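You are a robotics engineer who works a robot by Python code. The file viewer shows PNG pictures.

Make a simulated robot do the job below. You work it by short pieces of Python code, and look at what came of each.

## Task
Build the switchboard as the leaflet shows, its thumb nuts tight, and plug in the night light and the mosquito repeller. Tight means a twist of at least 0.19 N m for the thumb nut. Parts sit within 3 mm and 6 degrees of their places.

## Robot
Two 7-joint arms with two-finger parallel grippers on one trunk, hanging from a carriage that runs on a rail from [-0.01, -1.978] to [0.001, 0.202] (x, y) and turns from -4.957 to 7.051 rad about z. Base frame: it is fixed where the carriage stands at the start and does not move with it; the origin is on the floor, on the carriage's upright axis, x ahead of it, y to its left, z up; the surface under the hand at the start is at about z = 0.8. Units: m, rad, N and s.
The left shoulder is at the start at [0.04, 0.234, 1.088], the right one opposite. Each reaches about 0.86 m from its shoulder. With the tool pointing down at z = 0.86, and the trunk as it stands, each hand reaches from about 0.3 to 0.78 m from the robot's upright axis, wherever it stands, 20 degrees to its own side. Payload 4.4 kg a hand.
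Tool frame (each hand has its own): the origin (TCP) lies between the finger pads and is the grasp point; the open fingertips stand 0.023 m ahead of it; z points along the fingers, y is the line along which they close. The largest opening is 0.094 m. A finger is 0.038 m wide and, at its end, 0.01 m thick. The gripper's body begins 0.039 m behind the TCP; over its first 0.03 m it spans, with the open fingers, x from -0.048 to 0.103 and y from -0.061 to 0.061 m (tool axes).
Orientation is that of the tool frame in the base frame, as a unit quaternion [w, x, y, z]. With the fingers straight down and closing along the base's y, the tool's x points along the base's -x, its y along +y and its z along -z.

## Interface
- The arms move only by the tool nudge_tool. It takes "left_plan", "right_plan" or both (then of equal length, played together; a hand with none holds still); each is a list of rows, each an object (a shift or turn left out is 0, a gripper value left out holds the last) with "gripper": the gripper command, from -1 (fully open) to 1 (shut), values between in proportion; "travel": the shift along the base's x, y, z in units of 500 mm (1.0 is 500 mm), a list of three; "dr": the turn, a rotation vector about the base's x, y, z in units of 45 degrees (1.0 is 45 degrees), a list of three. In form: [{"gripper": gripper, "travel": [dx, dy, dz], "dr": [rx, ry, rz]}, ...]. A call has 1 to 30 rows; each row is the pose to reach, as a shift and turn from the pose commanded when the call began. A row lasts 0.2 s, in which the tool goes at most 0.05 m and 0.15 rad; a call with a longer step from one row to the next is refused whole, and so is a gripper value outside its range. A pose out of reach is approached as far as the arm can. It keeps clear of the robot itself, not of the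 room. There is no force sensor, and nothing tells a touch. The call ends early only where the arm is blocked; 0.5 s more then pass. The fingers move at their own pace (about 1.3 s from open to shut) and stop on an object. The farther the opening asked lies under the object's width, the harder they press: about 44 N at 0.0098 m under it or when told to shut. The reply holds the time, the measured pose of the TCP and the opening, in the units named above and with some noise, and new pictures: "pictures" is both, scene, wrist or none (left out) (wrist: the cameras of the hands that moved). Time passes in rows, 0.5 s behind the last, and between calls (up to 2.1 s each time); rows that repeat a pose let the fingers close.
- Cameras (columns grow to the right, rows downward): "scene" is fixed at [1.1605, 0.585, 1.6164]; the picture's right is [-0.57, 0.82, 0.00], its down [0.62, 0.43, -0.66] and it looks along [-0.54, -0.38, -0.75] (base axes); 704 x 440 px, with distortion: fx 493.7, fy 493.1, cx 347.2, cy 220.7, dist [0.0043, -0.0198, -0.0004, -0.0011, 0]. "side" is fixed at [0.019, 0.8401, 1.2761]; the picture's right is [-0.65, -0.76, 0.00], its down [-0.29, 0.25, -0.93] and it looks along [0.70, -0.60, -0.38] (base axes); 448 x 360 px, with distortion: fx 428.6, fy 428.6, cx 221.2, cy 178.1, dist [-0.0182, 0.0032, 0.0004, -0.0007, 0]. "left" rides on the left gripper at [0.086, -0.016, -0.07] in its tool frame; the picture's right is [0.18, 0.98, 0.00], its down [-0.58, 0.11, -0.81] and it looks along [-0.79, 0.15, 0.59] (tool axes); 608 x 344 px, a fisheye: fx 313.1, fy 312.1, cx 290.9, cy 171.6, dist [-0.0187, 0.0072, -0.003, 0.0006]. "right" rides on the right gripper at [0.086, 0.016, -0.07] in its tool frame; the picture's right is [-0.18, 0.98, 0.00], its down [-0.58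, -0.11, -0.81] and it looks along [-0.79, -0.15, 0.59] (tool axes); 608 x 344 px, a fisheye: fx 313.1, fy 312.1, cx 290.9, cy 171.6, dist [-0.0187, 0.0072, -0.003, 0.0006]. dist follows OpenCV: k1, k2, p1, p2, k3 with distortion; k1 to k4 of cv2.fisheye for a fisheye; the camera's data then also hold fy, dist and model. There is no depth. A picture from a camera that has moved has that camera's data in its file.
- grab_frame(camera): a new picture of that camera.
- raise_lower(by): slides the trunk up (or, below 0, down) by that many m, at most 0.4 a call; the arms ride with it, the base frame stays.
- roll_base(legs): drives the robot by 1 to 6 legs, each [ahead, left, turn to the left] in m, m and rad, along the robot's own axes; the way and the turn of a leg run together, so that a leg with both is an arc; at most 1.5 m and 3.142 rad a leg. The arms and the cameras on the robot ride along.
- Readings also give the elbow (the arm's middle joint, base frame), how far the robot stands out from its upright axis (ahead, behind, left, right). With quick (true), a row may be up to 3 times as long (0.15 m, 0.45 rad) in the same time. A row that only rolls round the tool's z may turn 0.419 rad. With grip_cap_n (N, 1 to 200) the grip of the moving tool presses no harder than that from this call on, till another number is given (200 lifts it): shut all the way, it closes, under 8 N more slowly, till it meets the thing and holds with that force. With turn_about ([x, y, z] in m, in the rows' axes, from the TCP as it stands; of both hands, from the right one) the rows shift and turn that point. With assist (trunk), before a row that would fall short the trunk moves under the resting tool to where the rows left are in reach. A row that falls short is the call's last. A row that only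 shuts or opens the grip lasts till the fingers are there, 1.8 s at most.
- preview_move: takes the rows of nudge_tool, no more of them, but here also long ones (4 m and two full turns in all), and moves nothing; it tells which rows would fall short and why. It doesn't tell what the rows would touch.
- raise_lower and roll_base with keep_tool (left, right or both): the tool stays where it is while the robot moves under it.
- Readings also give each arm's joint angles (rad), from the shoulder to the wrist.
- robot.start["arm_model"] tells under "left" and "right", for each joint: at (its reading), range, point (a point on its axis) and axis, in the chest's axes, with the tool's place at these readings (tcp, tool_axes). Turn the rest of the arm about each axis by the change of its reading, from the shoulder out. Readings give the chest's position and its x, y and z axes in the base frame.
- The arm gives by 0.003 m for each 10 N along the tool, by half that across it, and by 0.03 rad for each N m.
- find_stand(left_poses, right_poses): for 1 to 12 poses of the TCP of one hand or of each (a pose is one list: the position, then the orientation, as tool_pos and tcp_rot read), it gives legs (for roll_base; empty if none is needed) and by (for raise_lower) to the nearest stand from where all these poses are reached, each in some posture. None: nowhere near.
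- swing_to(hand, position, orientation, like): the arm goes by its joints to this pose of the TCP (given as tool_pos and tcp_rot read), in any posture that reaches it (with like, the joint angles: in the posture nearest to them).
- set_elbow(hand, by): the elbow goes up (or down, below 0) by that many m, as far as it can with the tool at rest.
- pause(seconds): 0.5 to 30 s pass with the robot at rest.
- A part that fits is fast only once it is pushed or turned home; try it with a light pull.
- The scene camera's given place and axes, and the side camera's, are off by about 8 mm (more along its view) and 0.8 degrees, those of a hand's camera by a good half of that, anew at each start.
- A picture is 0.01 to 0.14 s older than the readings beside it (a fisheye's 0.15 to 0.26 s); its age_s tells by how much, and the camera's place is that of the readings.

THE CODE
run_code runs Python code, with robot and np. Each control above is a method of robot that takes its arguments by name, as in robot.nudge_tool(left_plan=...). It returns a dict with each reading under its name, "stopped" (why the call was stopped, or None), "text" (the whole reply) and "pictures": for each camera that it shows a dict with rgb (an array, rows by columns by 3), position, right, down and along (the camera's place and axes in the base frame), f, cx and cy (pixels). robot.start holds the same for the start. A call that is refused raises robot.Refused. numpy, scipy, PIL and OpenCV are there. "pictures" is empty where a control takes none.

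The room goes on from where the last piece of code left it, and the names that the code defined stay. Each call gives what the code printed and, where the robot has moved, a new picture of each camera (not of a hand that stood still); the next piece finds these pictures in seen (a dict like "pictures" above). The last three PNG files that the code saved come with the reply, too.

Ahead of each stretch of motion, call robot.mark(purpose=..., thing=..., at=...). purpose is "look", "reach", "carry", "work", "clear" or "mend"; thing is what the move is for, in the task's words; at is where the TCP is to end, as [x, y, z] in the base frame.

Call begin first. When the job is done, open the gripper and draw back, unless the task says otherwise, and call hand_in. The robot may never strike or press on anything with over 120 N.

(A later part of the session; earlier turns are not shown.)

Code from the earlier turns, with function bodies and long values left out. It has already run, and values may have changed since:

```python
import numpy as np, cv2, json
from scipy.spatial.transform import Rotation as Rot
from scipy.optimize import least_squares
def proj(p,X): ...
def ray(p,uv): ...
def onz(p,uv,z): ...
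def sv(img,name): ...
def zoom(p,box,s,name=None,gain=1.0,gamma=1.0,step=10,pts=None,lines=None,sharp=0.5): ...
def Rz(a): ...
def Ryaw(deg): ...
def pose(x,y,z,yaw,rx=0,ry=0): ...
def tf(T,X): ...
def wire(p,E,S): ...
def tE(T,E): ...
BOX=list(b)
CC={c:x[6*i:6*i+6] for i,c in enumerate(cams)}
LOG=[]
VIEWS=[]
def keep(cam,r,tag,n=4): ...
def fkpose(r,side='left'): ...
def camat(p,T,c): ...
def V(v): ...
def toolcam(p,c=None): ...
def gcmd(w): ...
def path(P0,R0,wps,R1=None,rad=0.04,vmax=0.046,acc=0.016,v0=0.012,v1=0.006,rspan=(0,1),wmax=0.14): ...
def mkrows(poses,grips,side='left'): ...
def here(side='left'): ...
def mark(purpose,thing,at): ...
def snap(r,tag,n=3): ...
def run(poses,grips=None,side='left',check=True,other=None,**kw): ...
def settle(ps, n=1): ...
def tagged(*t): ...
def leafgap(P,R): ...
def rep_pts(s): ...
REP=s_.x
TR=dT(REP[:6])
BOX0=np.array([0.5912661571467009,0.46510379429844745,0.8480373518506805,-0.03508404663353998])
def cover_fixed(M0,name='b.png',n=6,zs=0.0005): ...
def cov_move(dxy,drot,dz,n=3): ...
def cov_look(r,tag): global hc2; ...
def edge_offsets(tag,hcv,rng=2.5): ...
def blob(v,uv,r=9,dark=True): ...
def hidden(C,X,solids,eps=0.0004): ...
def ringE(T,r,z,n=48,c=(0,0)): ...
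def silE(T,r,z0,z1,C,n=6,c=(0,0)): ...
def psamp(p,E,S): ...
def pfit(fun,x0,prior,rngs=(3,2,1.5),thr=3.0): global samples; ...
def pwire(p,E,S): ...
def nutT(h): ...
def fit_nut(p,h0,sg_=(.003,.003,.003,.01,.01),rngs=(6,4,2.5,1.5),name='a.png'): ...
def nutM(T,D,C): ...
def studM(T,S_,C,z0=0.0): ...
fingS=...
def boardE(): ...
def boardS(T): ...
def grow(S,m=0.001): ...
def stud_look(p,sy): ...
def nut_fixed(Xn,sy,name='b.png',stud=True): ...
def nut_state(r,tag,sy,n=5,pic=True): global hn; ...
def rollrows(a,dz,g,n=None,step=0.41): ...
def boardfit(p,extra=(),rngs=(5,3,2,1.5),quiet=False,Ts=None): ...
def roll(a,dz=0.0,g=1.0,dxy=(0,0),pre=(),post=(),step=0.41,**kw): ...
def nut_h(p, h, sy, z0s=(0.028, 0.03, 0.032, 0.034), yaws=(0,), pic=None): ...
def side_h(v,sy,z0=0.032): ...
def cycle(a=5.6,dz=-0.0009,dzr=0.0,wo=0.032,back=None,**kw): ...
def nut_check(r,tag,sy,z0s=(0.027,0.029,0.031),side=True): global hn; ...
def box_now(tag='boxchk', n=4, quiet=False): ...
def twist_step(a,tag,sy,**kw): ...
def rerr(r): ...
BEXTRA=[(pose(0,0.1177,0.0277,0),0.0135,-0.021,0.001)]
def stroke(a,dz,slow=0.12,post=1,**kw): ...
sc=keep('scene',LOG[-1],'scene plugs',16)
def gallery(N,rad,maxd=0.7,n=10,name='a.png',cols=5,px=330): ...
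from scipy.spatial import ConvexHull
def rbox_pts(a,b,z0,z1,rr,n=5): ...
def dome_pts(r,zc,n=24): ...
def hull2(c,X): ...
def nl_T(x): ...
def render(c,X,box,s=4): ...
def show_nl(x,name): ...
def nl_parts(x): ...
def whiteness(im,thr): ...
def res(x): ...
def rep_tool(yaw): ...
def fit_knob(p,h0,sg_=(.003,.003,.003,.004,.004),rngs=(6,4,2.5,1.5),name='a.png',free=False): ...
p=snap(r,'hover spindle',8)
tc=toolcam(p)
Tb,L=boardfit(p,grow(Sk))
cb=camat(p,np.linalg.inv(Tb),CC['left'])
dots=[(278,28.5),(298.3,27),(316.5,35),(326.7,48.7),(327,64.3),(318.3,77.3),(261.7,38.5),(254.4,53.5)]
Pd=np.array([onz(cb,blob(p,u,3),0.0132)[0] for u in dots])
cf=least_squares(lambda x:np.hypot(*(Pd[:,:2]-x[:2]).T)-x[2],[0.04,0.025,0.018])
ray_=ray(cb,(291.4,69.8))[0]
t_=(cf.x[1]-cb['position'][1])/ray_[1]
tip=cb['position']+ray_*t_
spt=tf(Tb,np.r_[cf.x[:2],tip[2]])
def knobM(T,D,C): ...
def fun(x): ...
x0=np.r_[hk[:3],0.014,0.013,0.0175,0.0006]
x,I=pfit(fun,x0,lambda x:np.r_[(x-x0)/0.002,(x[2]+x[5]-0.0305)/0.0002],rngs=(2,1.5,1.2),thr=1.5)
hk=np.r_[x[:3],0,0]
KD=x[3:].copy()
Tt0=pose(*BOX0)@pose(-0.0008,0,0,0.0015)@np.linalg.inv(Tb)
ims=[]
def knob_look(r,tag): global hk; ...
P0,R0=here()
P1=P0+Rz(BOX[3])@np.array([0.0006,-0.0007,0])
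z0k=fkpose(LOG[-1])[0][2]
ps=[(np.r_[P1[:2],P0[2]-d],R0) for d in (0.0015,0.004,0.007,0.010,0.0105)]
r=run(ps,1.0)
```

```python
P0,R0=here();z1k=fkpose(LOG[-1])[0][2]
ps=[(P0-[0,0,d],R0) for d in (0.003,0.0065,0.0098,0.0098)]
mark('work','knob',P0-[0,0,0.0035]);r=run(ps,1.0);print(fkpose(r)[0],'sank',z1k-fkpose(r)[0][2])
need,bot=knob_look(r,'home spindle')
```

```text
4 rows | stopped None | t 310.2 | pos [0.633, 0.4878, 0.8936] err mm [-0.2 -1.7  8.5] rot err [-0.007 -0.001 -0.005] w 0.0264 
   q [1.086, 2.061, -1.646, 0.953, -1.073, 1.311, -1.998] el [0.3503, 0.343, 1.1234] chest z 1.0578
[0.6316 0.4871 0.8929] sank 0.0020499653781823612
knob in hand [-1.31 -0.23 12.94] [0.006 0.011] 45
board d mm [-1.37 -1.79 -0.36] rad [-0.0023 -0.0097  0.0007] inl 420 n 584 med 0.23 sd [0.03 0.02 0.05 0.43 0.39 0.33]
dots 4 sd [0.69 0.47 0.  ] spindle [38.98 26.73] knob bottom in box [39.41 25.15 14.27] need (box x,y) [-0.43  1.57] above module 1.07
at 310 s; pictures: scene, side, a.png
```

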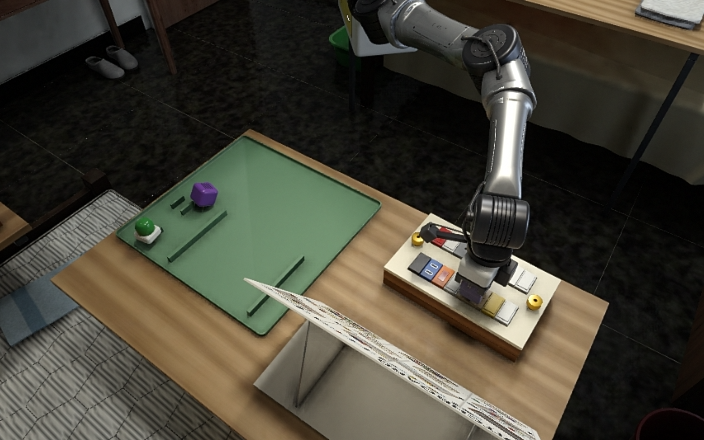

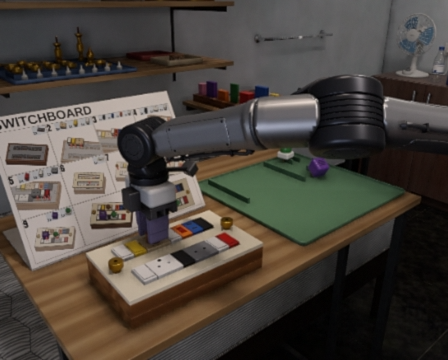

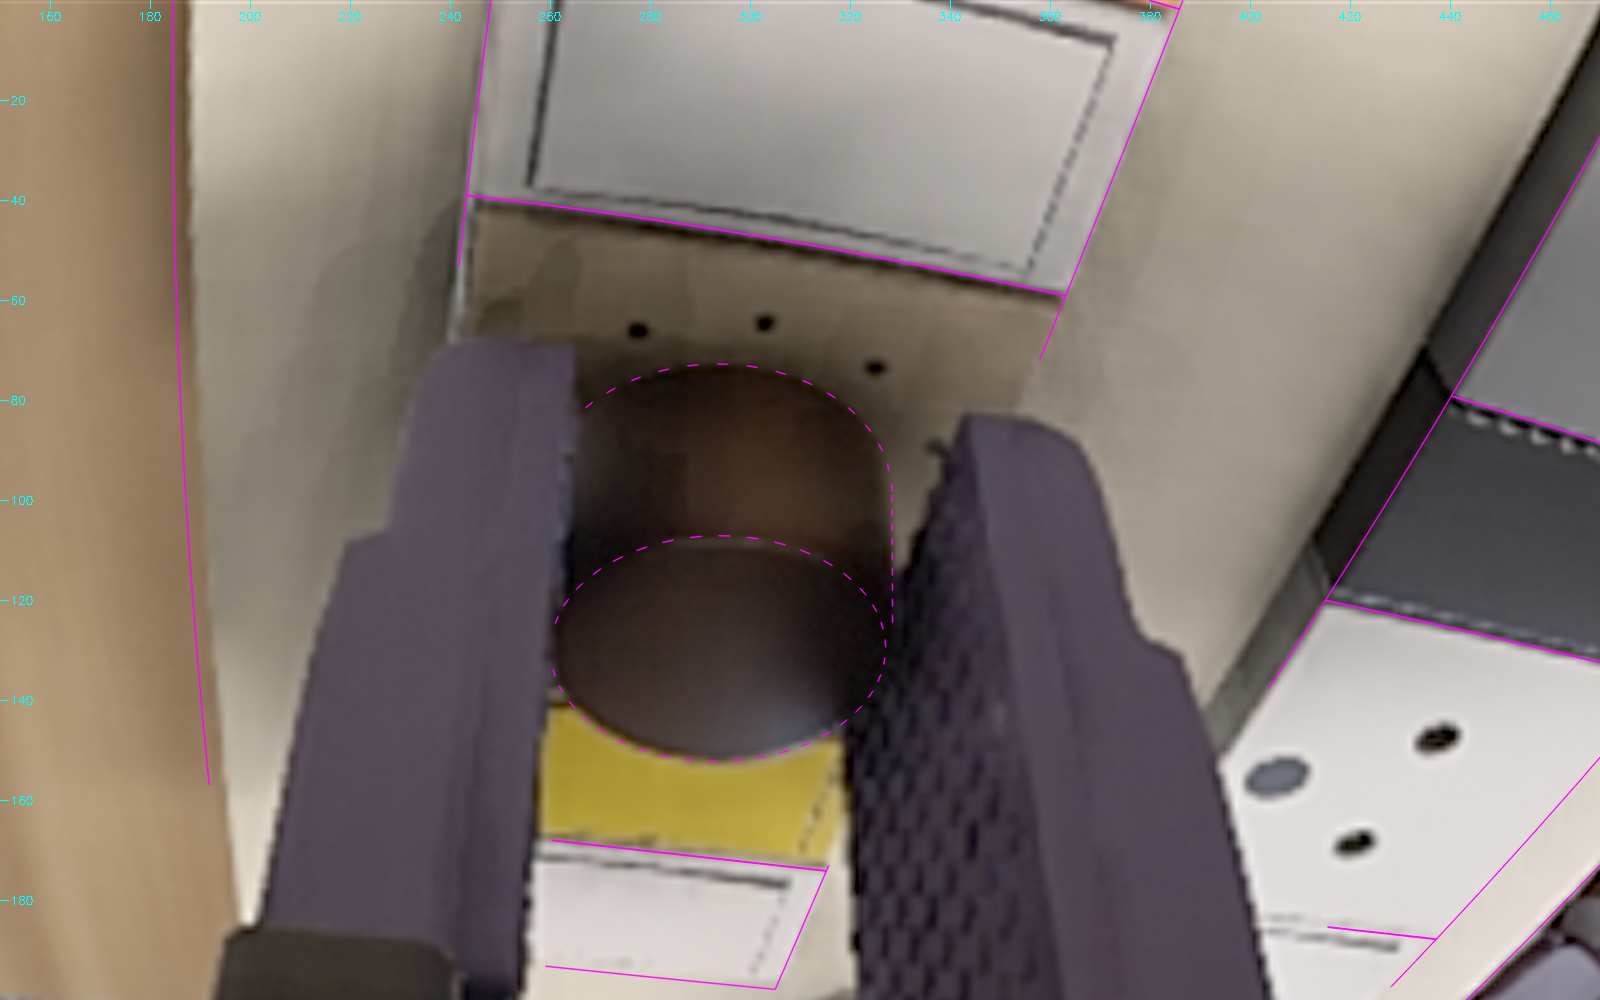

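```python
P0,R0=here();zs_=fkpose(LOG[-1])[0][2];Ps=np.r_[P0[:2],0.8932]
mark('work','knob',Ps);r=run([(Ps-[0,0,0.003],R0),(Ps+[0,0,0.001],R0),(Ps+[0,0,0.0027],R0),(Ps+[0,0,0.0027],R0),(Ps+[0,0,0.0027],R0)],1.0);print(fkpose(r)[0],'rose',fkpose(r)[0][2]-zs_)
need,bot=knob_look(r,'pull spindle')
```

```text
5 rows | stopped None | t 311.3 | pos [0.633, 0.4877, 0.8936] err mm [-0.2 -1.8 -2.3] rot err [-0.004 -0.001 -0.005] w 0.0264 
   q [1.08, 2.059, -1.641, 0.949, -1.075, 1.309, -2.0] el [0.3492, 0.3421, 1.1266] chest z 1.0579
[0.6324 0.488  0.8934] rose 0.0005333693927453975
knob in hand [-1.27 -0.22 12.89] [0.009 0.013] 47
board d mm [-1.46 -1.86 -0.87] rad [-0.0032 -0.0069  0.0004] inl 430 n 582 med 0.21 sd [0.03 0.02 0.05 0.43 0.38 0.33]
dots 4 sd [0.68 0.48 0.  ] spindle [39.01 26.83] knob bottom in box [39.42 25.07 14.34] need (box x,y) [-0.41  1.76] above module 1.14
at 311 s; pictures: scene, side, a.png
```

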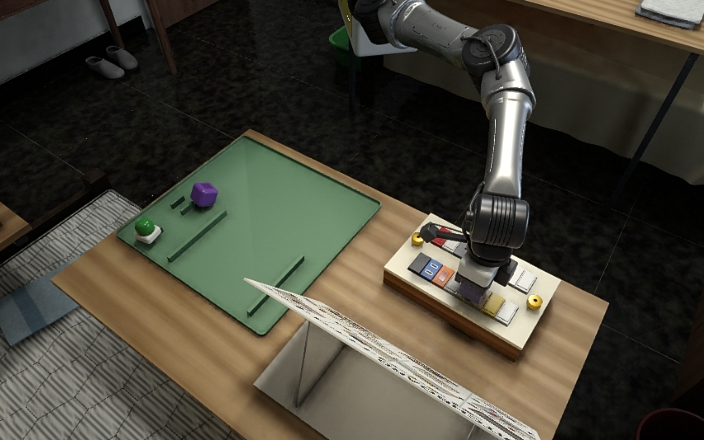

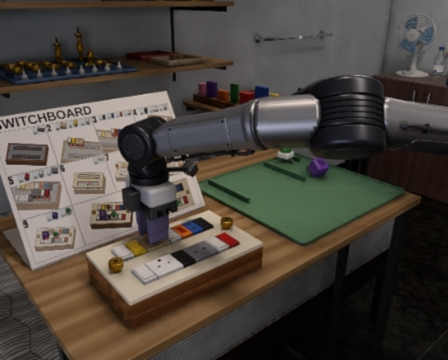

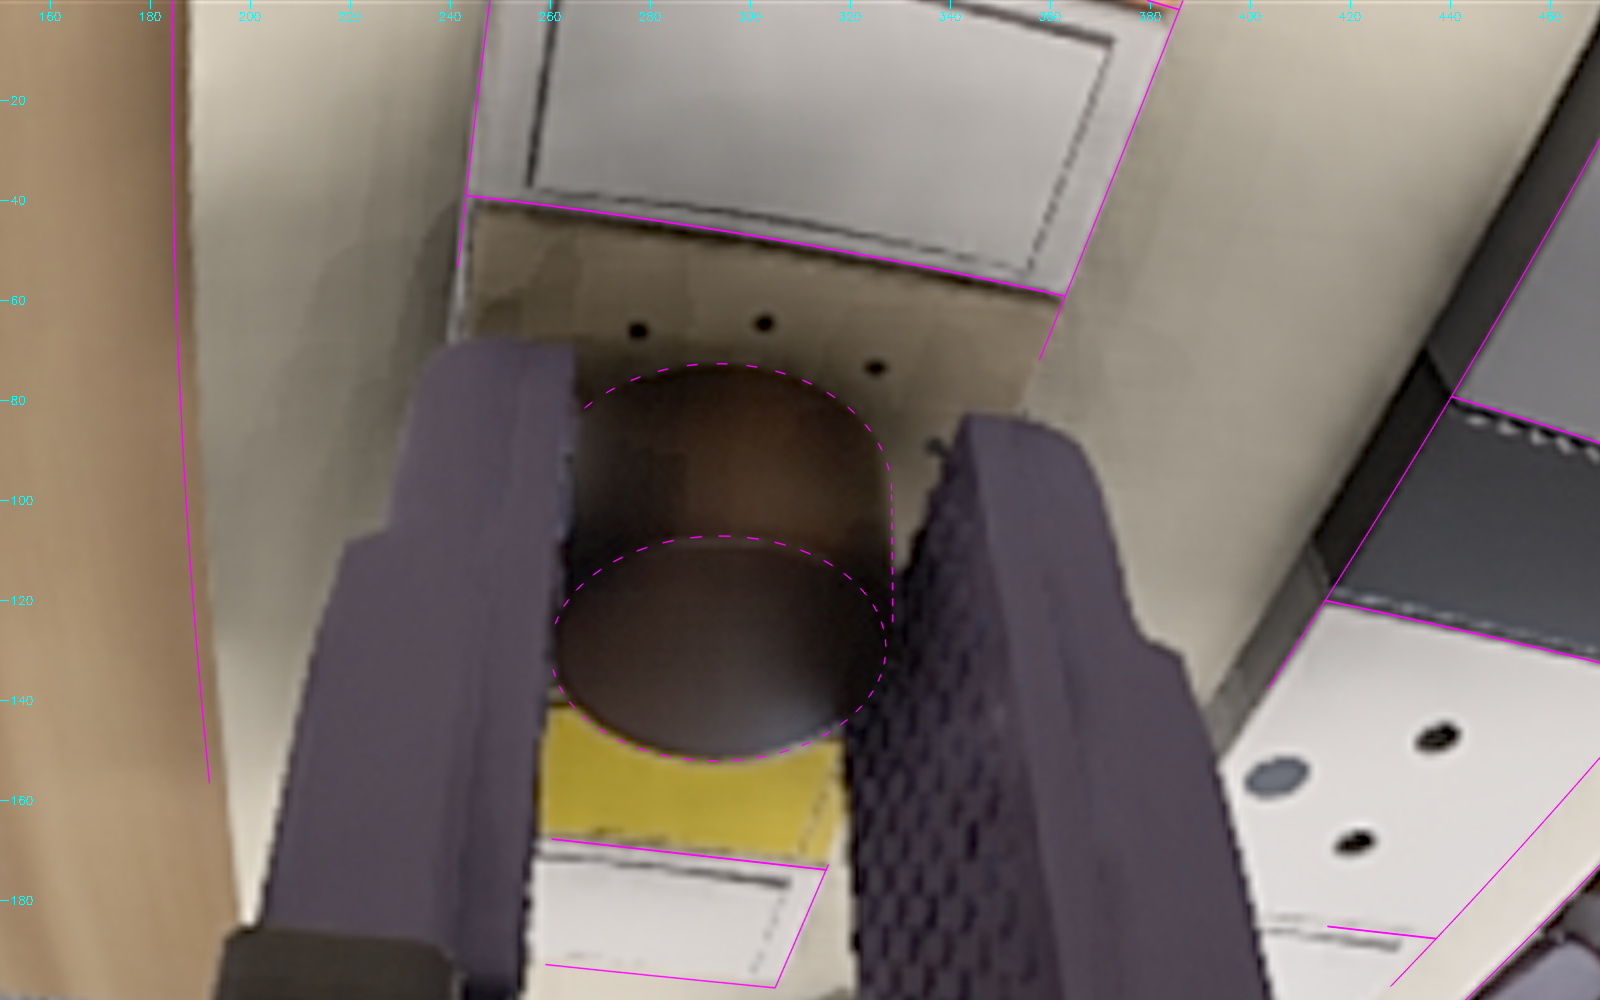

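```python
print(REP)
HS=[]
for tag in('hover studB','nut on B','regrip B4','check B','hover spindle','near spindle','tight A1','tight B2'):
    v=tagged(tag)[-1];Tb_,_=boardfit(v,[(np.eye(4),0.016,0.0,0.033)],quiet=True);cb=camat(v,np.linalg.inv(Tb_),CC['left']);row=[]
    for q_ in[(-0.024,0.05),(-0.04,0.0595),(-0.04,0.0405),(-0.04,-0.0155),(-0.04,-0.0345)]:
        X=np.r_[q_,0.0132];u=proj(cb,X)[0]
        if not(12<u[0]<596 and 9<u[1]<220) or hidden(toolcam(v)['position'],tf(Tb_,X)[None],fingS(np.eye(4),v['w'],0.004))[0]: row.append([np.nan]*2);continue
        for i in range(4): u=blob(v,u,9)
        row.append(onz(cb,u,0.0132)[0][:2]*1000)
    HS.append(row);print(tag,np.round(row,1).tolist())
C=V(sc);print('cover rib end',onz(C,[(222,208.3),(225.3,210)],0.822).round(3),onz(C,[(227,214)],0.804).round(3))
C=V(tagged('after roll')[0]);print(onz(C,[(173.5,75),(182.5,75)],0.804).round(4),[onz(C,[(170,86.7),(178,87)],z).round(4).tolist() for z in(0.818,0.822,0.826)])
vr=[VIEWS[18],VIEWS[61],tagged('after roll')[0],tagged('grip knob')[0],sc,VIEWS[93]];ims=[]
for v in vr:
    C=V(v);Pr=rep_pts(REP[6:12]);X=tf(TR,Pr) if np.abs(Pr).max()<0.2 else Pr;h=hull2(C,X);u=h.mean(0);hh=int(0.05/np.linalg.norm(TR[:3,3]-C['position'])*C['f'])
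    ims.append(cv2.resize(zoom(v,(int(u[0])-hh,int(u[1])-hh,int(u[0])+hh,int(u[1])+hh),270/hh,gamma=0.55,step=20,lines=[np.vstack([h,h[:1]])]),(540,540)))
sv(np.vstack([np.hstack(ims[:3]),np.hstack(ims[3:])]),'a.png')
```

```text
[ 0.706  -0.1066  0.8503 -0.1235 -0.5462 -0.2391  0.0214  0.0213  0.0211  0.019   0.0407  0.0073  0.0086  0.0116]
hover studB [[-24.1, 49.2], [-39.9, 59.0], [-39.8, 40.1], [-39.9, -15.7], [-39.9, -34.6]]
nut on B [[-24.1, 50.1], [-39.9, 60.0], [-39.9, 41.0], [-39.8, -15.2], [-39.7, -34.3]]
regrip B4 [[-24.1, 49.2], [-39.9, 59.0], [-40.0, 40.2], [-39.9, -15.3], [nan, nan]]
check B [[-20.8, 50.6], [nan, nan], [-40.2, 40.2], [-40.4, -15.7], [-40.2, -34.8]]
hover spindle [[nan, nan], [nan, nan], [-39.9, 40.8], [-40.1, -15.1], [nan, nan]]
near spindle [[nan, nan], [-40.0, 59.7], [-40.0, 40.7], [-40.1, -15.1], [-40.1, -34.1]]
tight A1 [[nan, nan], [nan, nan], [nan, nan], [-40.1, -15.0], [-40.0, -33.9]]
tight B2 [[-25.4, 49.4], [-40.5, 59.2], [-40.5, 40.2], [-40.4, -15.8], [-40.2, -34.6]]
cover rib end [[ 0.719 -0.056  0.822]
 [ 0.718 -0.046  0.822]] [[ 0.715 -0.049  0.804]]
[[ 0.7156 -0.0557  0.804 ]
 [ 0.7162 -0.0483  0.804 ]] [[[0.7161, -0.0546, 0.818], [0.7168, -0.0483, 0.818]], [[0.7129, -0.0526, 0.822], [0.7136, -0.0465, 0.822]], [[0.7098, -0.0506, 0.826], [0.7105, -0.0446, 0.826]]]
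at 311 s; pictures: a.png
```

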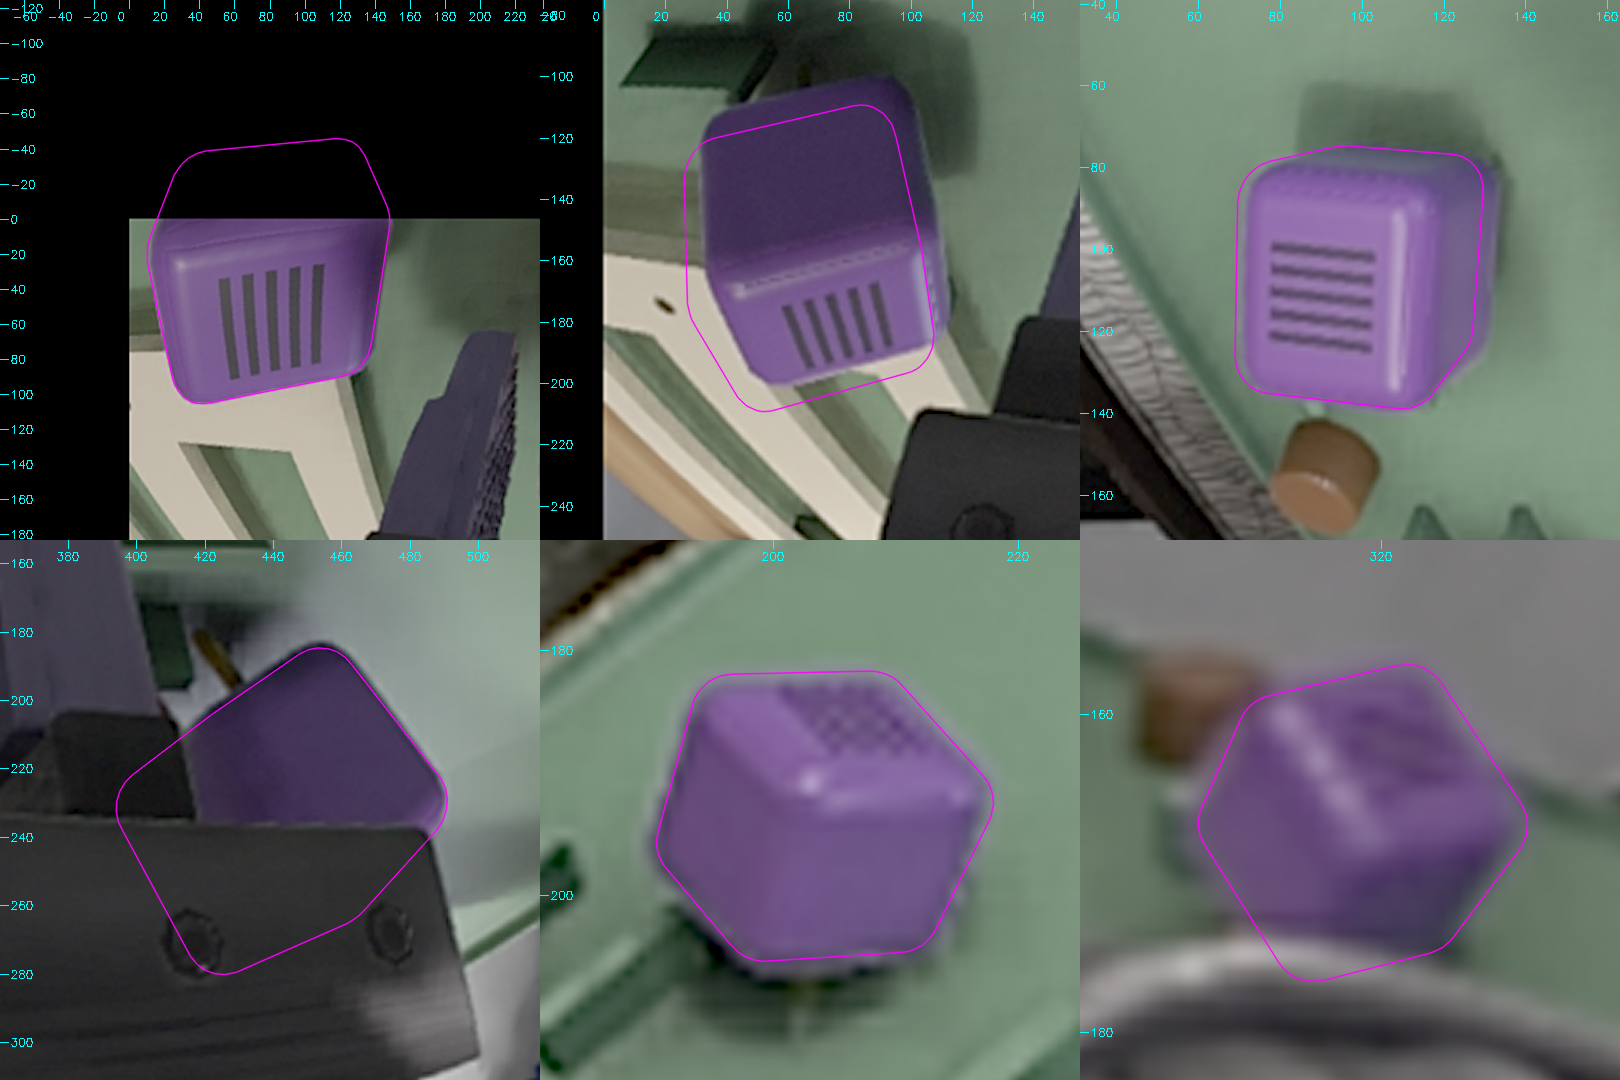

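```python
nS=160;k_=np.arange(nS)+0.5;ph=np.arccos(1-2*k_/nS);th=np.pi*(1+5**0.5)*k_;SPH=np.stack([np.cos(th)*np.sin(ph),np.sin(th)*np.sin(ph),np.cos(ph)],1)
def rb_core(D):
    a,b,H,r=D[:4];return np.array([[i*(a-r),j*(b-r),z] for z in(-r,-H+r) for i in(1,-1) for j in(1,-1)])
def rb_topo(T,D,C,step=3.0,f=313):
    # silhouette of the rounded box: list of (corner i, corner j, t) and (corner i, angle) samples
    K=tf(T,rb_core(D));w=K.mean(0)-C;d=np.linalg.norm(w);w/=d;u=np.cross(w,[0.3,0.1,1]);u/=np.linalg.norm(u);v=np.cross(w,u)
    q=np.stack([(K-C)@u,(K-C)@v],1)/((K-C)@w)[:,None];h=list(ConvexHull(q).vertices);S=[]
    for n_,(i,j) in enumerate(zip(h,h[1:]+h[:1])):
        L=np.linalg.norm(q[i]-q[j])*f;m=max(1,int(L/step))
        for t in(np.arange(m)+0.5)/m: S.append((i,j,t,-1,0))
        k=h[(n_+2)%len(h)]
        for s in(0.25,0.5,0.75): S.append((i,j,1.0,k,s))
    return S
def rb_sil(T,D,C,S):
    K=tf(T,rb_core(D));c=K.mean(0);E=[]
    def nrm(i,j):
        n=np.cross(K[j]-K[i],K[i]-C);n/=np.linalg.norm(n);return n if n@(K[i]-c)>0 else -n
    for i,j,t,k,s in S:
        X=K[i]+(K[j]-K[i])*t;n=nrm(i,j)
        if k>=0: n=n*(1-s)+nrm(j,k)*s;n/=np.linalg.norm(n)
        e=np.cross(n,X-C);e/=np.linalg.norm(e);P_=X+n*D[3];E.append([P_-e*0.0005,P_+e*0.0005])
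    return np.array(E)
def grilleE(T,G):
    gl,gp,gw=G;E=[]
    for k in range(-2,3):
        for s in(1,-1):
            for y in np.linspace(-gl+0.002,gl-0.002,7): E.append([(k*gp+s*gw/2,y-0.0005,0),(k*gp+s*gw/2,y+0.0005,0)])
            E.append([(k*gp-0.0005,s*gl,0),(k*gp+0.0005,s*gl,0)])
    return tE(T,E)
def repT(x): T=np.eye(4);T[:3,:3]=Rot.from_rotvec(x[3:6]).as_matrix();T[:3,3]=x[:3];return T
vr=[VIEWS[18],VIEWS[61],tagged('after roll')[0],tagged('grip knob')[0],sc];Cr=[V(v) for v in vr];sgv=[0.0015,0.005,0.001,0.001,0.0007]
x=np.r_[TR[:3,3],Rot.from_matrix(TR[:3,:3]).as_rotvec(),0.0215,0.0215,0.041,0.006,0.0115,0.0047,0.002,np.zeros(15)]
x[16:19]=[0,0,-0.006];x0=x.copy()
for rng in(6,4,3,2,1.5):
    TP=[rb_topo(repT(x),x[6:10],c['position']-x[13+3*j:16+3*j],f=c['f']) for j,c in enumerate(Cr)]
    def fun(x):
        L=[]
        for j,c in enumerate(Cr):
            T=repT(x);T[:3,3]+=x[13+3*j:16+3*j];E=rb_sil(T,x[6:10],c['position'],TP[j])
            if j<3 and rng<=(3 if j<2 else 1.5): E=np.concatenate([E,grilleE(T,x[10:13])])
            L.append((c,E,fingS(vr[j]['T'],vr[j]['w'],0.003) if 'w' in vr[j] else []))
        return L
    x,I=pfit(fun,x,lambda x:np.r_[(x[6:13]-x0[6:13])/0.002,x[13:]/np.repeat(sgv,3)],rngs=(rng,),thr=1.5)
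print(x[:6].round(4),(x[6:13]*1000).round(2),(x[13:]*1000).round(1),I['n'],I['med']);RX=x.copy();TR2=repT(x);RD_=x[6:10].copy();RG=x[10:13].copy();print(TR2.round(3))
ims=[]
for c,E,S in fun(x):
    u=proj(c,tf(TR2,np.array([0,0,-0.015])))[0];hh=int(0.042/np.linalg.norm(TR[:3,3]-c['position'])*c['f'])
    ims.append(cv2.resize(zoom(c,(int(u[0])-hh,int(u[1])-hh,int(u[0])+hh,int(u[1])+hh),270/hh,gamma=0.55,step=20,lines=pwire(c,E,S)),(540,540)))
sv(np.vstack([np.hstack(ims[:3]),np.hstack(ims[3:]+[ims[0]*0])]),'a.png')
```

```text
[ 0.7056 -0.1073  0.851  -0.0638 -0.5564 -0.2243] [21.57 20.58 42.4   8.32 10.88  4.91  1.9 ] [-0.9 -0.2  0.4 -1.3 -0.6 -5.9  0.2  0.9  0.3 -0.8 -0.4  0.3  0.5 -0.2 -0.3] 359 0.10418047142285071
[[ 0.825  0.228 -0.516  0.706]
 [-0.194  0.974  0.121 -0.107]
 [ 0.53   0.001  0.848  0.851]
 [ 0.     0.     0.     1.   ]]
at 311 s; pictures: a.png
```

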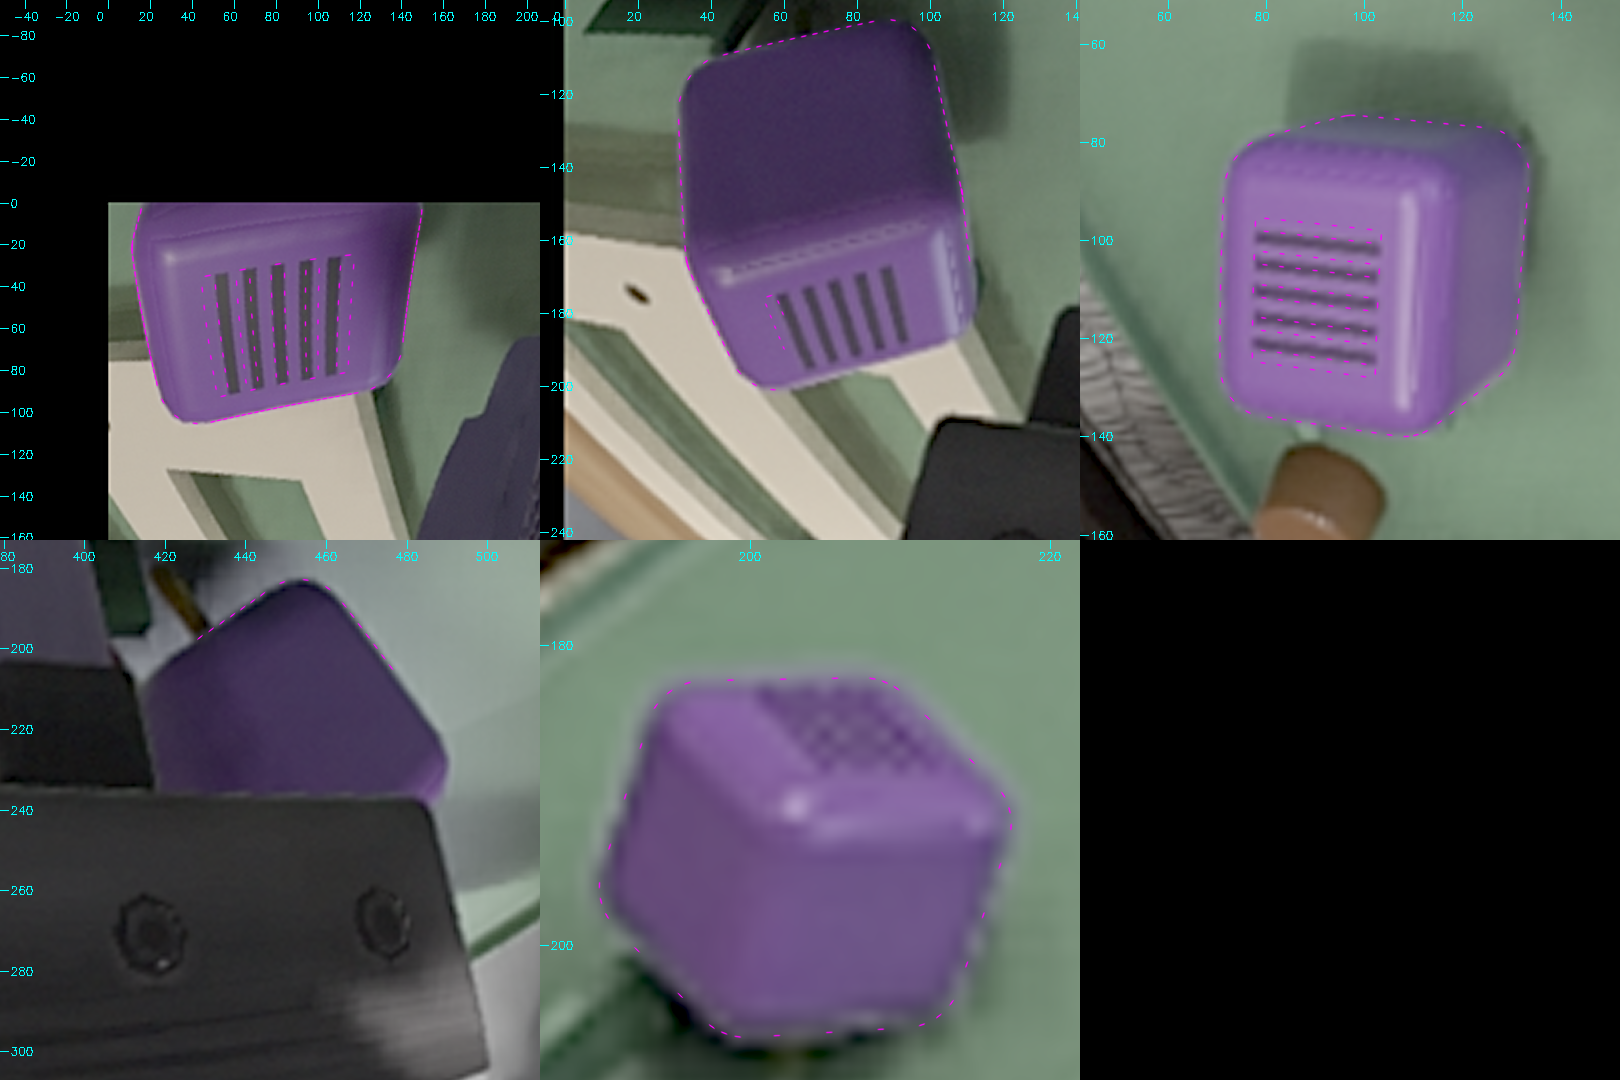

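```python
x=RX.copy();x[10:13]=[0.0108,0.004,0.0019];x0=x.copy()
for rng in(2.5,1.5,1.2):
    TP=[rb_topo(repT(x),x[6:10],c['position']-x[13+3*j:16+3*j],f=c['f']) for j,c in enumerate(Cr)]
    def fun(x):
        L=[]
        for j,c in enumerate(Cr):
            T=repT(x);T[:3,3]+=x[13+3*j:16+3*j];E=rb_sil(T,x[6:10],c['position'],TP[j])
            if j<3 and rng<=(3 if j<1 else 1.5): E=np.concatenate([E,grilleE(T,x[10:13])])
            L.append((c,E,fingS(vr[j]['T'],vr[j]['w'],0.003) if 'w' in vr[j] else []))
        return L
    x,I=pfit(fun,x,lambda x:np.r_[(x[6:13]-x0[6:13])/0.002,x[13:]/np.repeat(sgv,3)],rngs=(rng,),thr=1.5)
print(x[:6].round(4),(x[6:13]*1000).round(2),(x[13:]*1000).round(1),I['n'],I['med']);RX=x.copy();TR2=repT(x);RD_=x[6:10].copy();RG=x[10:13].copy();print(TR2.round(3))
PINS=[(0.0,0.0095,0.0025,0.016),(0.0,-0.0095,0.0025,0.016),(0.016,0,0.0035,0.021)]
def pinsM(T,H,PN,C):
    E=[];S=[]
    for px,py,pr,pl in PN:
        Tp=T@pose(px,py,-H,0);E+=[silE(Tp,pr,-pl+0.001,0,C,8),ringE(Tp,pr*0.8,-pl,10)];S.append((Tp,pr,-pl,0))
    return np.concatenate(E),S
def rbS(T,D): a,b,H,r=D[:4];m=r*0.3;return [(T,(-a+m,-b+m,-H+m),(a-m,b-m,-m)),(T,(-a+r,-b+r,-H),(a-r,b-r,0))]
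ims=[]
for j,(c,E,S) in enumerate(fun(x)):
    T=TR2.copy();T[:3,3]+=x[13+3*j:16+3*j];Ep,Sp=pinsM(T,RD_[2],PINS,c['position'])
    u=proj(c,tf(TR2,np.array([0,0,-0.025])))[0];hh=int(0.045/np.linalg.norm(TR[:3,3]-c['position'])*c['f'])
    ims.append(cv2.resize(zoom(c,(int(u[0])-hh,int(u[1])-hh,int(u[0])+hh,int(u[1])+hh),270/hh,gamma=0.5,step=20,lines=pwire(c,E,S)+pwire(c,Ep,Sp+S+rbS(T,RD_))),(540,540)))
sv(np.vstack([np.hstack(ims[:3]),np.hstack(ims[3:]+[ims[0]*0])]),'a.png')
print('pin tips z',[tf(TR2,np.array([px,py,-RD_[2]-pl]))[2].round(4) for px,py,pr,pl in PINS],'low corner',tf(TR2,rb_core(RD_))[:,2].min()-RD_[3])
```

```text
[ 0.7055 -0.1073  0.8511 -0.0649 -0.557  -0.2243] [21.61 20.62 42.52  8.47 10.9   3.96  1.9 ] [-0.9 -0.2  0.3 -1.2 -0.6 -6.   0.3  0.9  0.3 -0.9 -0.4  0.3  0.5 -0.2 -0.2] 417 0.07532042944080382
[[ 0.825  0.228 -0.517  0.706]
 [-0.193  0.974  0.122 -0.107]
 [ 0.531 -0.     0.848  0.851]
 [ 0.     0.     0.     1.   ]]
pin tips z [np.float64(0.8015), np.float64(0.8015), np.float64(0.8058)] low corner 0.8067933817952072
at 311 s; pictures: a.png
```

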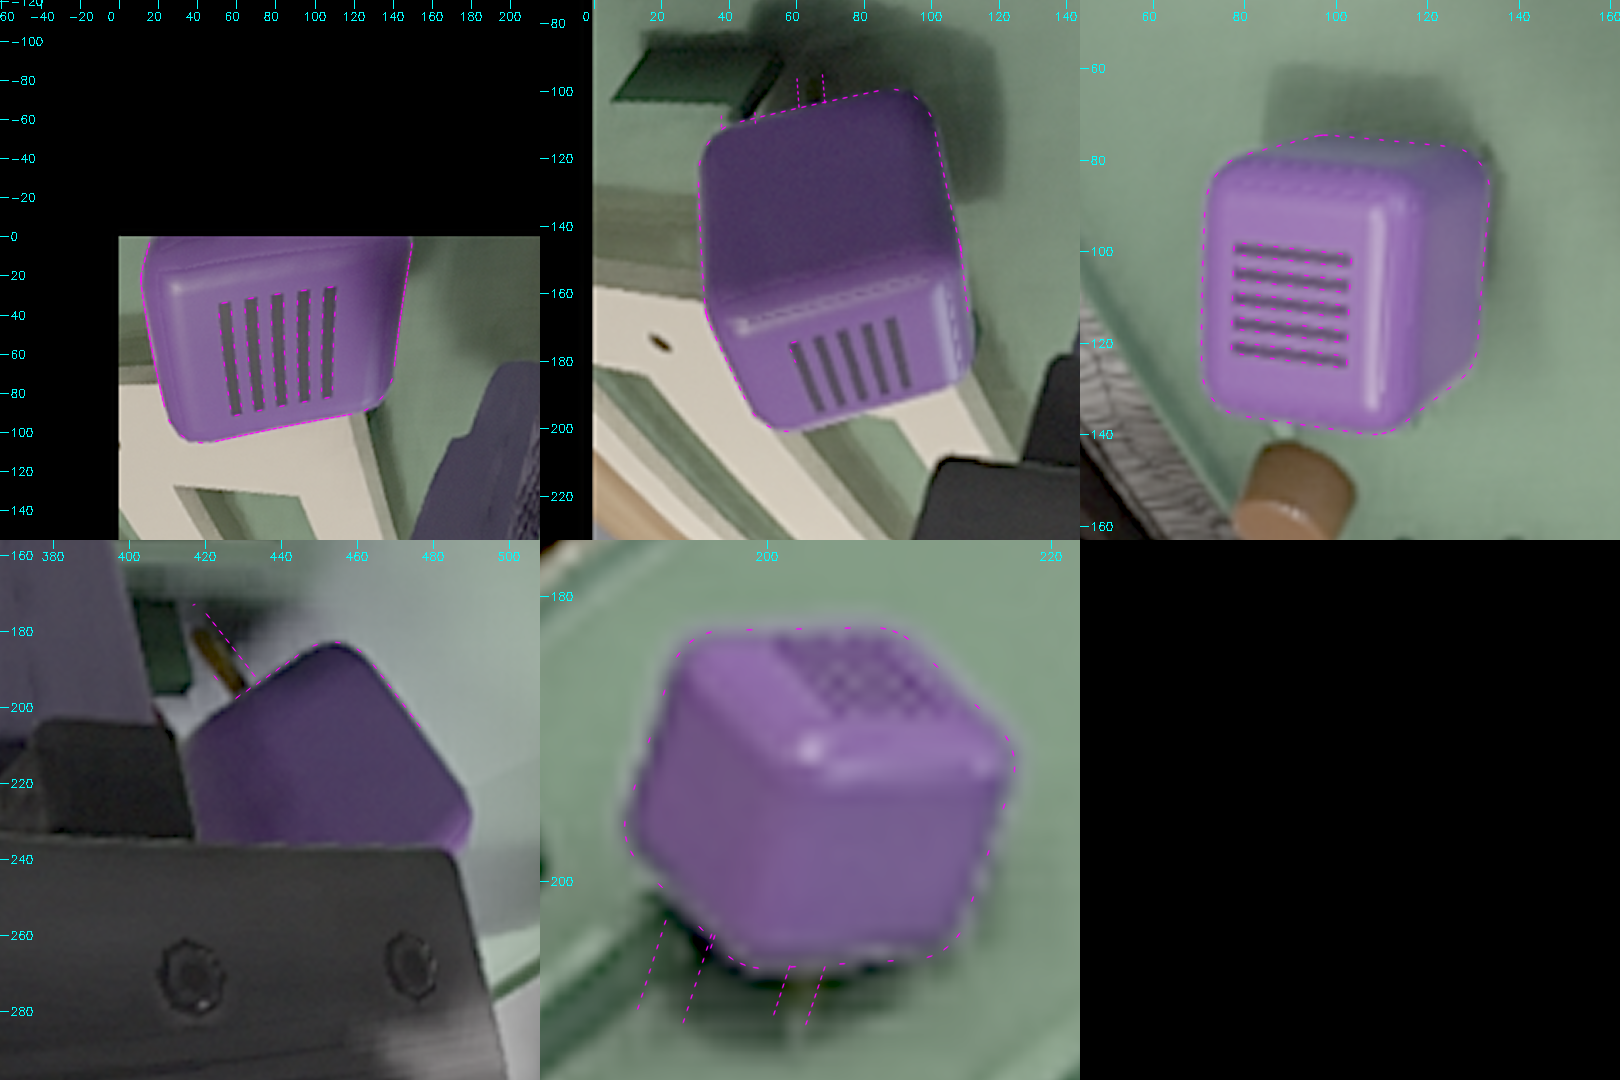

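```python
BEXTRA.append((pose(0.04,0.0255,0.0322,0),0.0152,-0.019,0.001))
PINS=[(0.0,0.0095,0.002,0.012),(0.0,-0.0095,0.002,0.012),(0.016,0,0.003,0.015)]
Rg=TR2[:3,:3]@Ryaw(180);Pg=TR2[:3,3]+Rg[:,2]*0.001;P0,R0=here()
Ppre=Pg-Rg[:,2]*0.085
ps=settle(path(P0,R0,[[P0[0],P0[1],0.94],Ppre,Pg],Rg,rad=[(0.022,0.06),(0.08,0.045)],rspan=(0.06,0.8)))
print(len(ps),min(leafgap(*p).min() for p in ps if p[0][1]>0.1));print(np.array([np.r_[p[0],np.degrees(Rot.from_matrix(p[1]@R0.T).magnitude())] for p in ps]).round(3))
gs=[gcmd(0.040)]*2+[gcmd(0.060)]*(len(ps)-2)
print(robot.preview_move(left_plan=mkrows(ps,gs))['text'])
mark('clear','knob',P0+[0,0,0.03]);r=run([here()],gcmd(0.040),check=False)
mark('reach','mosquito repeller',Pg);r=run(ps,gs)
p=snap(r,'around rep',8);zoom(p,(0,0,608,260),2.8,'b.png',gamma=0.6,step=20)
```

```text
20 0.1318
[[ 0.633  0.49   0.915  0.   ]
 [ 0.634  0.468  0.936  0.994]
 [ 0.636  0.425  0.938  5.932]
 [ 0.639  0.381  0.937 12.393]
 [ 0.641  0.337  0.935 19.922]
 [ 0.643  0.297  0.934 27.612]
 [ 0.645  0.259  0.933 35.302]
 [ 0.646  0.222  0.932 42.992]
 [ 0.648  0.184  0.931 50.682]
 [ 0.65   0.146  0.93  58.372]
 [ 0.652  0.105  0.928 66.062]
 [ 0.654  0.061  0.927 73.408]
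 [ 0.657  0.017  0.926 79.53 ]
 [ 0.659 -0.027  0.924 84.073]
 [ 0.665 -0.07   0.917 84.079]
 [ 0.677 -0.097  0.898 84.079]
 [ 0.691 -0.104  0.875 84.079]
 [ 0.701 -0.106  0.859 84.079]
 [ 0.705 -0.107  0.851 84.079]
 [ 0.706 -0.107  0.85  84.079]]
every row is in reach
1 rows | stopped None | t 312.2 | pos [0.6338, 0.4885, 0.8957] err mm [ 0.6 -1.  -0.2] rot err [-0.004 -0.001 -0.005] w 0.0406 
   q [1.08, 2.059, -1.637, 0.944, -1.075, 1.314, -2.004] el [0.3492, 0.3421, 1.1266] chest z 1.058
20 rows | stopped None | t 316.6 | pos [0.7061, -0.1101, 0.8509] err mm [ 0.1 -2.7  0.7] rot err [-0.001 -0.002 -0.004] w 0.0596 
   q [0.436, 1.356, -0.503, 1.958, -2.267, 1.318, 1.103] el [0.5017, 0.2164, 0.9884] chest z 1.06
at 317 s; pictures: scene, left, side, b.png
```

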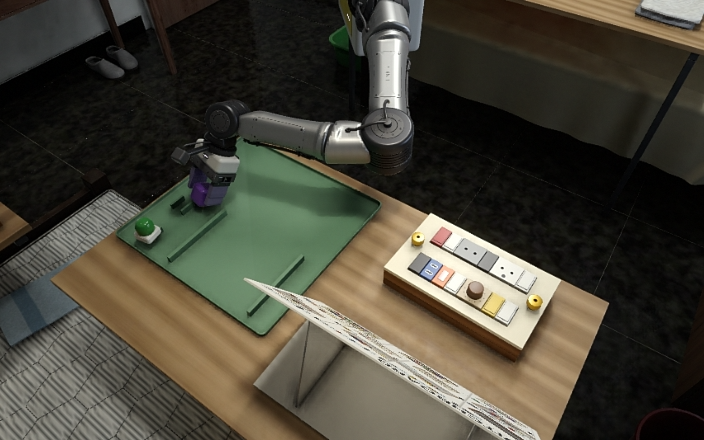

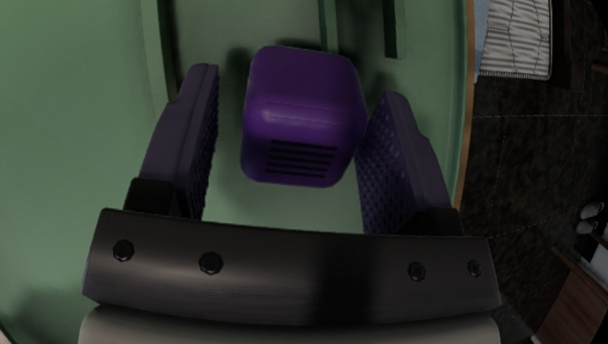

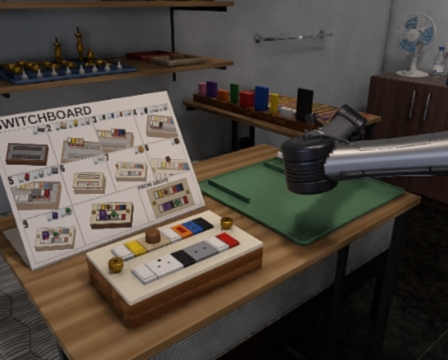

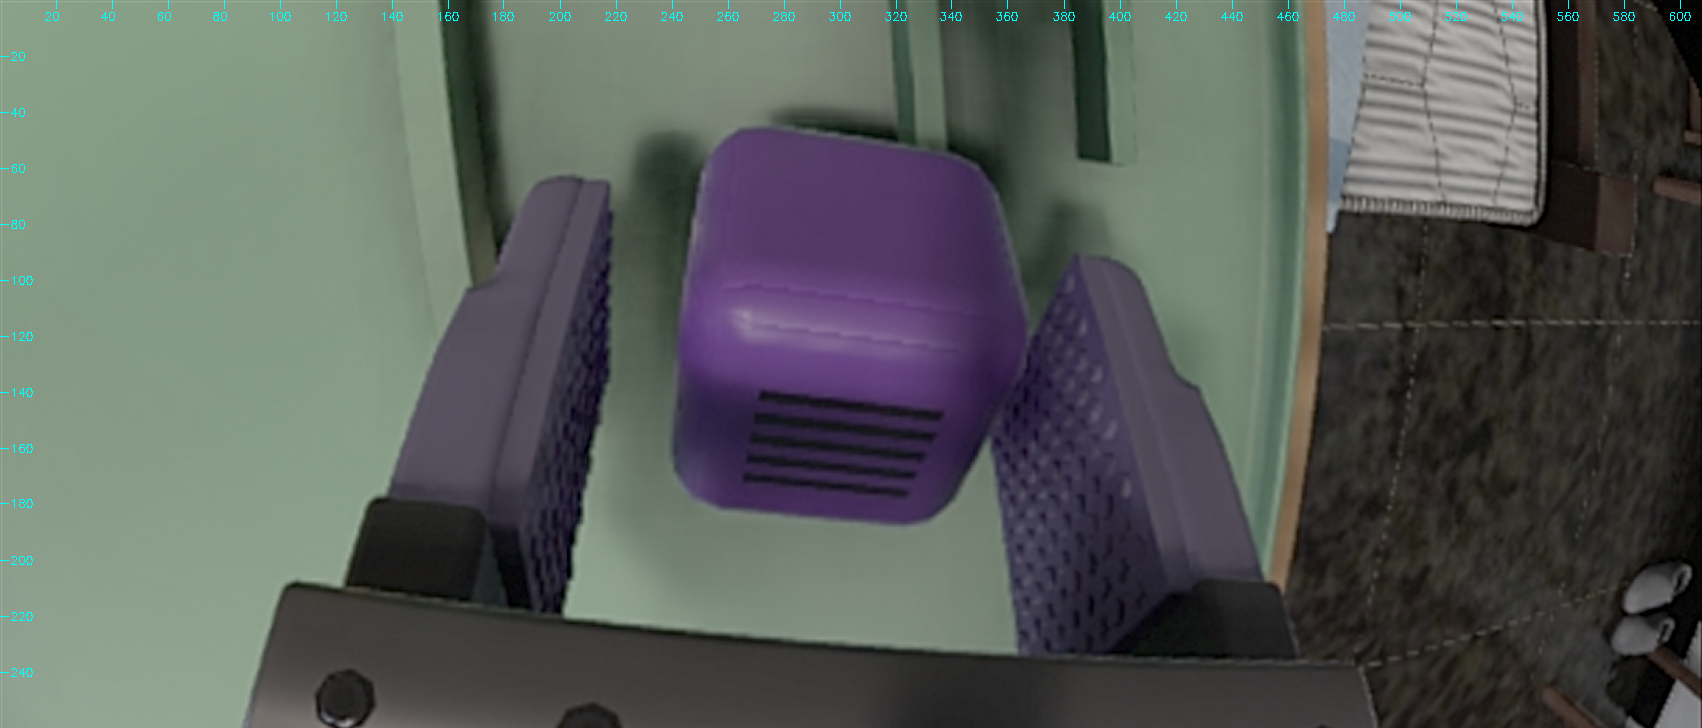

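```python
def inT(h):
    T=np.eye(4);T[:3,:3]=Rot.from_rotvec(h[3:6]).as_matrix()@np.diag([1.,-1,-1]);T[:3,3]=h[:3];return T
def fit_rep(p,h0,sg_=(.003,.003,.003,.02,.02,.02),rngs=(6,4,2.5,1.5,1.2),name='a.png',free=False,gr=2.6):
    tc=toolcam(p);h=np.r_[h0[:6],RD_,RG] if free else np.array(h0[:6],float);h0=h.copy();sg_=np.r_[sg_,[0.0003]*4,[0.0001]*3] if free else np.array(sg_)
    for rng in rngs:
        D=h[6:10] if free else RD_;TP=rb_topo(inT(h),D,tc['position'])
        def fun(h):
            T=inT(h);E=rb_sil(T,h[6:10] if free else RD_,tc['position'],TP)
            if rng<=gr: E=np.concatenate([E,grilleE(T,h[10:13] if free else RG)])
            return [(tc,E,fingS(np.eye(4),p['w']+0.002,0.001))]
        h,I=pfit(fun,h,lambda x:(x-h0)/sg_,rngs=(rng,),thr=1.5)
    print('rep in hand mm',(h[:3]*1000).round(2),'rot',h[3:6].round(4),(h[6:]*1000).round(2),'n',I['n'],'med',round(I['med'],2),'sd',(I['sd'][:6]*1000).round(2))
    if name: zoom(p,(200,10,400,210),6,name,gamma=0.6,step=20,lines=pwire(*fun(h)[0]))
    return h
hr=fit_rep(p,[0,0,0,0,0,0]);fit_rep(p,hr,free=True,rngs=(2,1.5,1.2),name='c.png')
```

```text
rep in hand mm [ 0.32  1.98 -1.51] rot [ 0.0391 -0.0054  0.023 ] [] n 195 med 0.13 sd [0.08 0.09 0.06 2.94 1.73 3.12]
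rep in hand mm [ 0.66  1.56 -1.78] rot [ 0.0171 -0.0041  0.0139] [21.78 21.03 42.14  8.9  10.9   3.96  1.9 ] n 190 med 0.09 sd [0.49 0.13 0.39 3.18 3.47 3.32]
at 317 s; pictures: a.png, c.png
```

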